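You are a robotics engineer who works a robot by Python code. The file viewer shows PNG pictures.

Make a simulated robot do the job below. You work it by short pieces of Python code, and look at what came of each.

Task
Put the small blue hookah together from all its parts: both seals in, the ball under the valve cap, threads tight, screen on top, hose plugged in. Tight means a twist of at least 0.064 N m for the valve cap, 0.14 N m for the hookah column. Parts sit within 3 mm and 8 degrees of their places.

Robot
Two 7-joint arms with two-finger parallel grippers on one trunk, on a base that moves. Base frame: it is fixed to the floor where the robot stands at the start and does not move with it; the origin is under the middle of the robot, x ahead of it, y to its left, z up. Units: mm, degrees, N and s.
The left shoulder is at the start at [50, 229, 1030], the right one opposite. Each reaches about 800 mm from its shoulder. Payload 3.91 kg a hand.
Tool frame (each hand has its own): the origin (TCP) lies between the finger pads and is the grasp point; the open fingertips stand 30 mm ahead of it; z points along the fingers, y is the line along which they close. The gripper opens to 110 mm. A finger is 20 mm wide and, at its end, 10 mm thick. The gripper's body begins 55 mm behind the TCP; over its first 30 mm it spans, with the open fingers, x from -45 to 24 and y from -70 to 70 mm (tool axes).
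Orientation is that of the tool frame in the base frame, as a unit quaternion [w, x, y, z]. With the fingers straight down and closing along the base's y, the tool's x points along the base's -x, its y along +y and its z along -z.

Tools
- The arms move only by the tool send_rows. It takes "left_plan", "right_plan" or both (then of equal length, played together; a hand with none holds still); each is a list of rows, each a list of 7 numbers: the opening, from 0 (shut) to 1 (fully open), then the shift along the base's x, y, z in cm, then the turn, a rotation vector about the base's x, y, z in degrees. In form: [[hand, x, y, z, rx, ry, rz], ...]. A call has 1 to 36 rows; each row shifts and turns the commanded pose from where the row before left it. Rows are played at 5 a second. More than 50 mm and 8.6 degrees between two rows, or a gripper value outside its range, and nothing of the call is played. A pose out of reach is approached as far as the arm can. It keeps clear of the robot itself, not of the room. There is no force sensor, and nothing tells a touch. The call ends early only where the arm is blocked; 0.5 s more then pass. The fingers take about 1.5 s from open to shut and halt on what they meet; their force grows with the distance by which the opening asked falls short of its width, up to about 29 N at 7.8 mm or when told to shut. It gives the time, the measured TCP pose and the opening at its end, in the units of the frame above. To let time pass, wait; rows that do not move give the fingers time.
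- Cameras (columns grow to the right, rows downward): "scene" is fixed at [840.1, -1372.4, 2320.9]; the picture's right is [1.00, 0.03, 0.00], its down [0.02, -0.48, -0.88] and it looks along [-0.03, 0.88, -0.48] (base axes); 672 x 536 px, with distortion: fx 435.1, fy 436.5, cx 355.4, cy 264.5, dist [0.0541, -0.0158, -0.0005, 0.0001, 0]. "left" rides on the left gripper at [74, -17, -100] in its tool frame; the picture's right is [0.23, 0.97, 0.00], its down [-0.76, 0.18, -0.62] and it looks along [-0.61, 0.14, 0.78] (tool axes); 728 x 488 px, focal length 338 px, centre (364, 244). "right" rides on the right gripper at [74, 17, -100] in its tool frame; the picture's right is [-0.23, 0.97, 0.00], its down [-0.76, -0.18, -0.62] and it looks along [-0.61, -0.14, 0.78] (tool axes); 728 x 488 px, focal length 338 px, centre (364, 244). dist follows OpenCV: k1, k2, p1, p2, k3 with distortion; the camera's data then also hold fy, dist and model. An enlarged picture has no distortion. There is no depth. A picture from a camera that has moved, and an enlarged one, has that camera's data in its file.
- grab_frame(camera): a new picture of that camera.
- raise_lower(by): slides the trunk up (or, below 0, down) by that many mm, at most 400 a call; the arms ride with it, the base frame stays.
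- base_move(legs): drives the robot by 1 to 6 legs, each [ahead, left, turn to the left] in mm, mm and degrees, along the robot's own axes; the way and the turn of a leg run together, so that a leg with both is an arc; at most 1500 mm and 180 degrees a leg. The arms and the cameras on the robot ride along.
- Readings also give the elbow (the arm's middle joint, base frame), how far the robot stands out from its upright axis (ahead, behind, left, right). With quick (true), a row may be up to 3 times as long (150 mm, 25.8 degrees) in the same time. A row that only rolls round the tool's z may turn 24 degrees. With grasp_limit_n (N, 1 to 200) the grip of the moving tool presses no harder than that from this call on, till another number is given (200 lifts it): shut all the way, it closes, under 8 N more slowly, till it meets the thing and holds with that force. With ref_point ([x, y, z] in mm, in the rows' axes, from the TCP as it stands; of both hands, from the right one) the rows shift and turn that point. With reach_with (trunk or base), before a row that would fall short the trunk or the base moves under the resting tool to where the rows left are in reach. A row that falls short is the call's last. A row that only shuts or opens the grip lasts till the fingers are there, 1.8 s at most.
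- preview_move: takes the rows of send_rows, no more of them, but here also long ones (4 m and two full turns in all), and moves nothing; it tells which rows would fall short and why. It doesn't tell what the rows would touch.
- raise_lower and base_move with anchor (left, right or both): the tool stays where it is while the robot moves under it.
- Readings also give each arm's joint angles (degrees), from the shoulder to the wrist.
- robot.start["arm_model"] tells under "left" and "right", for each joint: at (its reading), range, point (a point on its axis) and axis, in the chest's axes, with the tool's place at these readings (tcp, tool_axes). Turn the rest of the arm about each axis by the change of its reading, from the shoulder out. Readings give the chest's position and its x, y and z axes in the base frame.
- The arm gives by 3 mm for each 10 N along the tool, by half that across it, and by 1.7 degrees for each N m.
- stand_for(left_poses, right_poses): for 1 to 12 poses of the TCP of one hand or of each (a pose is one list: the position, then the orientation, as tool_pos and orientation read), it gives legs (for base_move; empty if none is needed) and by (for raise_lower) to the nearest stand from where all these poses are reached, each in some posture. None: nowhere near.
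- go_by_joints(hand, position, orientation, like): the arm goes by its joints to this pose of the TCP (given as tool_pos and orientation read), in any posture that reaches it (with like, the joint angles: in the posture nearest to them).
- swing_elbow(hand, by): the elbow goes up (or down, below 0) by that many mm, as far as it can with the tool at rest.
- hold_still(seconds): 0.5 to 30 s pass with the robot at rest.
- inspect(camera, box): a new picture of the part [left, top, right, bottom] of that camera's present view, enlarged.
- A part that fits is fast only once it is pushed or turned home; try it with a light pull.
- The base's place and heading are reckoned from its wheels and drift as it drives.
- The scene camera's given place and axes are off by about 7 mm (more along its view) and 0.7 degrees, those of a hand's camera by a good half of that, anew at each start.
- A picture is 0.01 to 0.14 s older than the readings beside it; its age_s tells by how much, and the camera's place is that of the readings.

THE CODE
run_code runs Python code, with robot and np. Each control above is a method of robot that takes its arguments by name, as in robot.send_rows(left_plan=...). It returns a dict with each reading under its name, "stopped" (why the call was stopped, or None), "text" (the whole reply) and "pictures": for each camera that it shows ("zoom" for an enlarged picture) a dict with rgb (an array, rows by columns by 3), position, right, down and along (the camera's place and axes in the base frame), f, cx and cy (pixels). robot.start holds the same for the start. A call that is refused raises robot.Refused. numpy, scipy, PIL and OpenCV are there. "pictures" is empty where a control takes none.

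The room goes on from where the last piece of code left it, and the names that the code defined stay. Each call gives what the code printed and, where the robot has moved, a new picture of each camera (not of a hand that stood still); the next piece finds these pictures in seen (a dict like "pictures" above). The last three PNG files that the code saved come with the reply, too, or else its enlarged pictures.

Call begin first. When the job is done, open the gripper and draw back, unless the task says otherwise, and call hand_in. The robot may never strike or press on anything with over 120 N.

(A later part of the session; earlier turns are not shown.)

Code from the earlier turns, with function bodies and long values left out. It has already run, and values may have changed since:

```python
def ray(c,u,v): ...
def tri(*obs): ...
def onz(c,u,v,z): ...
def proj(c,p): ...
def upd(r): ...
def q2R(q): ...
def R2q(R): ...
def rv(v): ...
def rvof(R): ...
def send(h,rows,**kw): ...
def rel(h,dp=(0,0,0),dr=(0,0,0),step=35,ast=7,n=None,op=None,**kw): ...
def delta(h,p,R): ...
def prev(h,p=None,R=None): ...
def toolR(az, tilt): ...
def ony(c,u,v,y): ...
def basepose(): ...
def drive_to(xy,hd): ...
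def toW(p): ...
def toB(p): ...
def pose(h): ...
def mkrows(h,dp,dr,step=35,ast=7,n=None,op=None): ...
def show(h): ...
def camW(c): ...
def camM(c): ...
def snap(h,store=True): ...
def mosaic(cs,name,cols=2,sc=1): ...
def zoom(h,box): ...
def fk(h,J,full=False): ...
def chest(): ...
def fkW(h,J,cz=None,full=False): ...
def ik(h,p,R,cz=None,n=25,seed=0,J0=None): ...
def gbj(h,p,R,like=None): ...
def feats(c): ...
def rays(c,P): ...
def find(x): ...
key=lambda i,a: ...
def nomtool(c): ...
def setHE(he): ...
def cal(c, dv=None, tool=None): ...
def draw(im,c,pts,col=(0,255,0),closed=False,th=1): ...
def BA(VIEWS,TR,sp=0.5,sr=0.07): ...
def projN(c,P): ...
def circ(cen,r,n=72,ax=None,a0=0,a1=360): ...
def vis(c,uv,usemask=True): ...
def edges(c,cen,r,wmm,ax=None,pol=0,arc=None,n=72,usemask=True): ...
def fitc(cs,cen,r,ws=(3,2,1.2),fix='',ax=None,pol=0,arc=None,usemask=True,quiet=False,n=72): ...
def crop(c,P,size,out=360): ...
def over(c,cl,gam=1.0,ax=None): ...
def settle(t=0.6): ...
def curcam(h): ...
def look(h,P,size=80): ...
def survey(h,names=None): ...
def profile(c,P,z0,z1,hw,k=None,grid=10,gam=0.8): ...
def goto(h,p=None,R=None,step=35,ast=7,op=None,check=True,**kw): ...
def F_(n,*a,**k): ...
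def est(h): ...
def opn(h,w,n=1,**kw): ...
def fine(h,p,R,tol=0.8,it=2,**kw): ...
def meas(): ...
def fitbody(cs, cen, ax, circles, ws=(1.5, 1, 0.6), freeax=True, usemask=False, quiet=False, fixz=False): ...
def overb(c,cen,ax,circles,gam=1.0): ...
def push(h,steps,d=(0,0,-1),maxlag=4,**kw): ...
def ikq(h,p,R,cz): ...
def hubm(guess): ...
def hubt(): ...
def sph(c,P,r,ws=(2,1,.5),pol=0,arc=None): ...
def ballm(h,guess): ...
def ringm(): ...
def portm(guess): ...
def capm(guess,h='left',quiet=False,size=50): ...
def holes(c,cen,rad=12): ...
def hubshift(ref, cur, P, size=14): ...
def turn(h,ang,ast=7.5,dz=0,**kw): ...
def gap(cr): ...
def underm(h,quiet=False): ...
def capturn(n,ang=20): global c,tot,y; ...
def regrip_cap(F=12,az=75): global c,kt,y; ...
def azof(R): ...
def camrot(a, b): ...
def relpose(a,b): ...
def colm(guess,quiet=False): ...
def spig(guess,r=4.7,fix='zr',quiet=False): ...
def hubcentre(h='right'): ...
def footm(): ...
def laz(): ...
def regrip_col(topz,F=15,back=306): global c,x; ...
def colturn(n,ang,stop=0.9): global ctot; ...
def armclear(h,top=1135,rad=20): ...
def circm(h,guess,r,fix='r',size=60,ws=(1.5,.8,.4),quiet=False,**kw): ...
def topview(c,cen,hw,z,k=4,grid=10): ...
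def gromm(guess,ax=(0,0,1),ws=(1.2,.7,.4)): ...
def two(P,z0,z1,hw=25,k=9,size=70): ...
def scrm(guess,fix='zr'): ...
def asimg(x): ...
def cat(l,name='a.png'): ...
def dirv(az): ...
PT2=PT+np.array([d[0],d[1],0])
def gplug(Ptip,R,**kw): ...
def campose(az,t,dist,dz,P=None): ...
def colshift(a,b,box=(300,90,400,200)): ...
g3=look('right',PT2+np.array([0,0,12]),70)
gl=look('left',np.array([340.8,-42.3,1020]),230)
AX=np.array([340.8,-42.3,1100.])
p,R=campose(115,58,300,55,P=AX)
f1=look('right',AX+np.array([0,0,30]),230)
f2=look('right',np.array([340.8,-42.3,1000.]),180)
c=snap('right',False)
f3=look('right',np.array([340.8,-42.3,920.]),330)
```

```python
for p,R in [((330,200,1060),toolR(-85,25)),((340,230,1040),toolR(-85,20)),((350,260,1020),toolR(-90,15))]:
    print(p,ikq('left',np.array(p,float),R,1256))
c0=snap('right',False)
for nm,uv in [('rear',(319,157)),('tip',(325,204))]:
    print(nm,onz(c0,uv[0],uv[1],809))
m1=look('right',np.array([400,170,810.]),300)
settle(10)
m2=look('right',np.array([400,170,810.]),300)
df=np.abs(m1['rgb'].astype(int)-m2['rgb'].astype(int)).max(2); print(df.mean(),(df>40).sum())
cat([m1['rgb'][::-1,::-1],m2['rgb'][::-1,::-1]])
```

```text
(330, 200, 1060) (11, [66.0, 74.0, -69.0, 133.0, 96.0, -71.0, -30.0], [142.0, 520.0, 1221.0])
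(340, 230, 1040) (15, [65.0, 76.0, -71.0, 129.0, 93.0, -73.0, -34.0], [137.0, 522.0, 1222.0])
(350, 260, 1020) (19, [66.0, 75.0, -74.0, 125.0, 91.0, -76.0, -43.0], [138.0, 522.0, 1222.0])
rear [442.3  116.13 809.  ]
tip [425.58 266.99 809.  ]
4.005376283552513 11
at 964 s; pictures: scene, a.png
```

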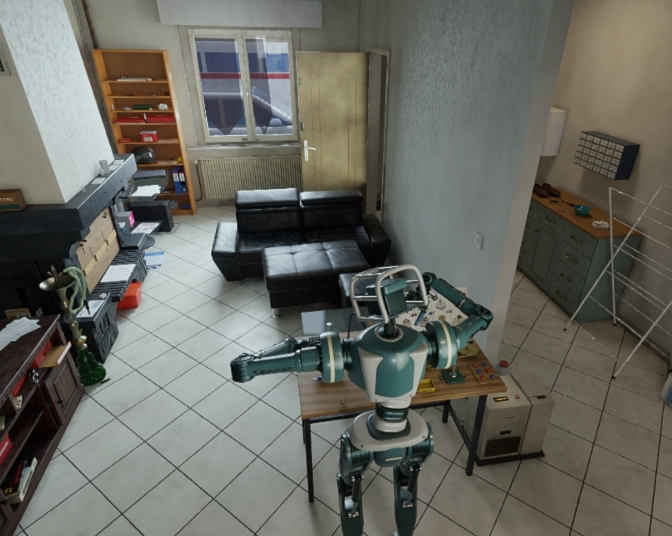

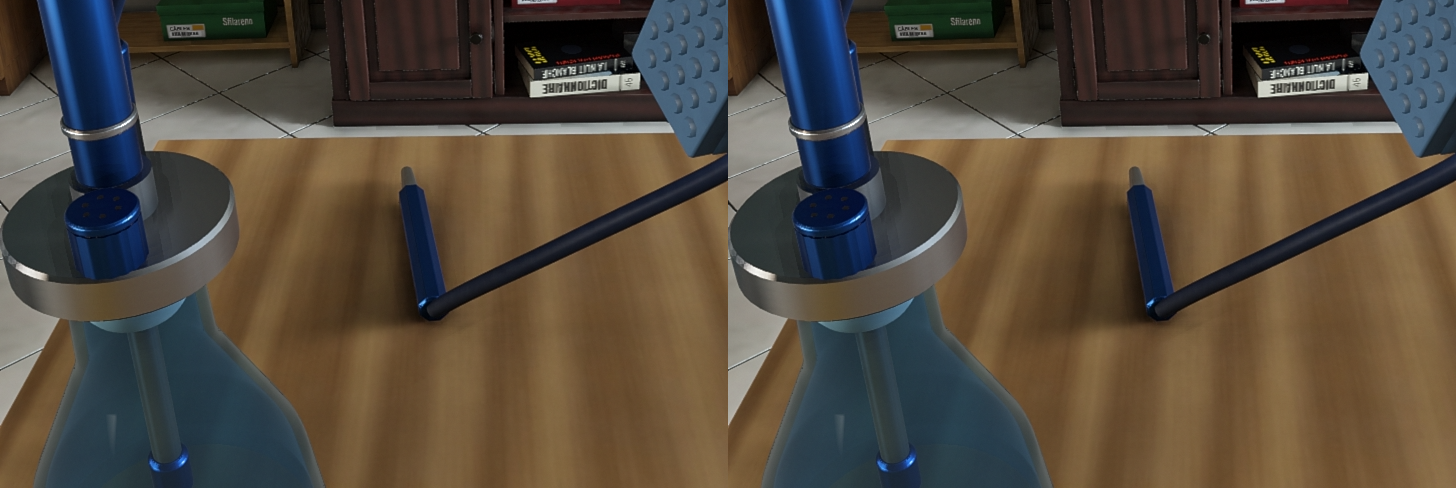

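```python
goto('left',np.array([340,230,1090.]),toolR(-85,45))
goto('left',np.array([350,240,1090.]),toolR(-85,18)); settle(0.8); show('left')
c=snap('left',False)
f4=look('left',np.array([340.8,-42.3,990.]),130)
cat([c['rgb'][::-1,::-1],f4['rgb'][::-1,::-1]])
```

```text
left [ 351.02  240.73 1091.3 ] z [0.025, -0.309, -0.951] y [0.996, 0.085, -0.001] w 110.1 J [68.6, 74.0, -62.7, 127.5, 99.2, -83.6, -33.1] elb [ 144.  520. 1227.] chest z 1255.3
at 968 s; pictures: scene, left, a.png
```

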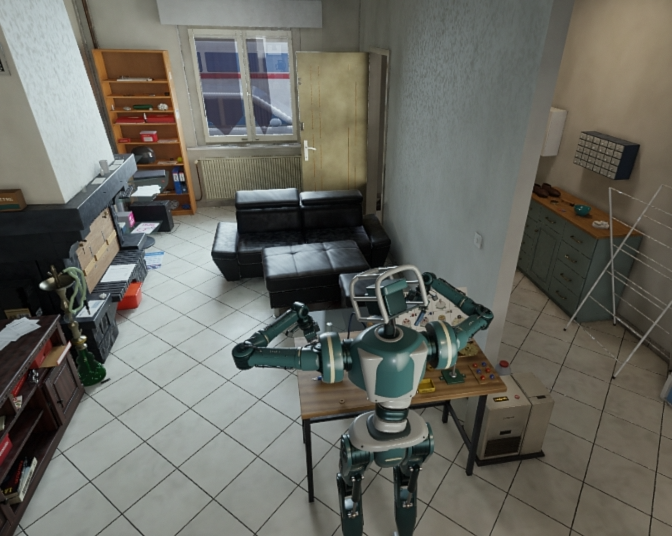

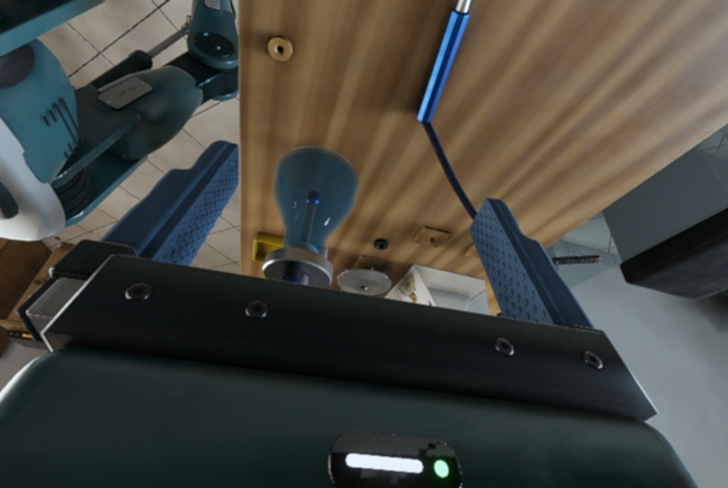

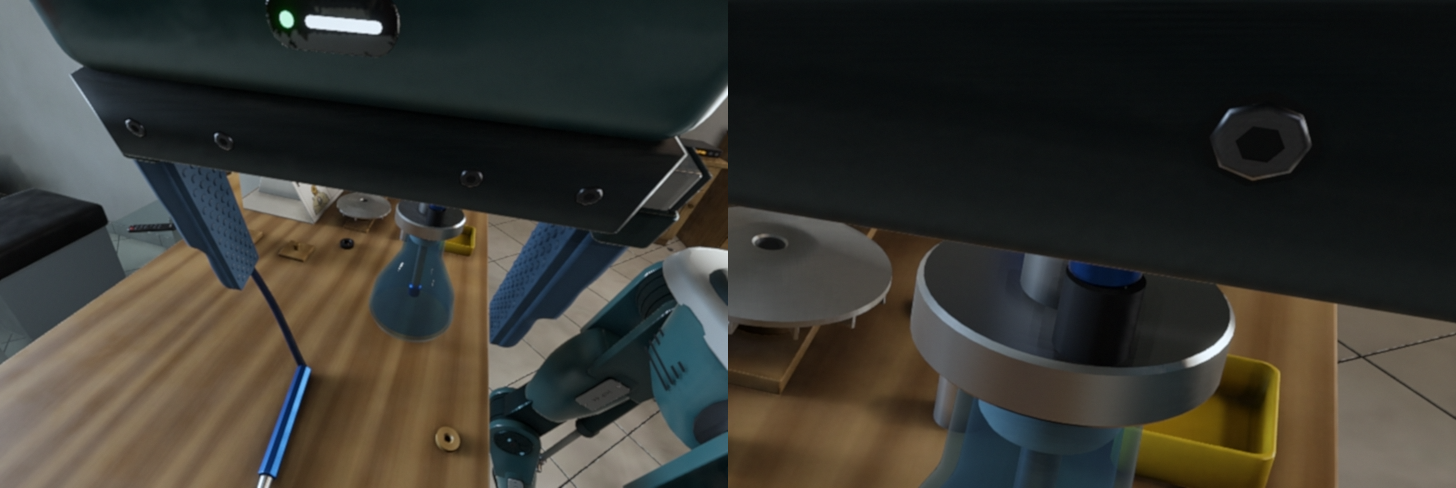

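Request:
hand_in()

```text
Handed in.
```

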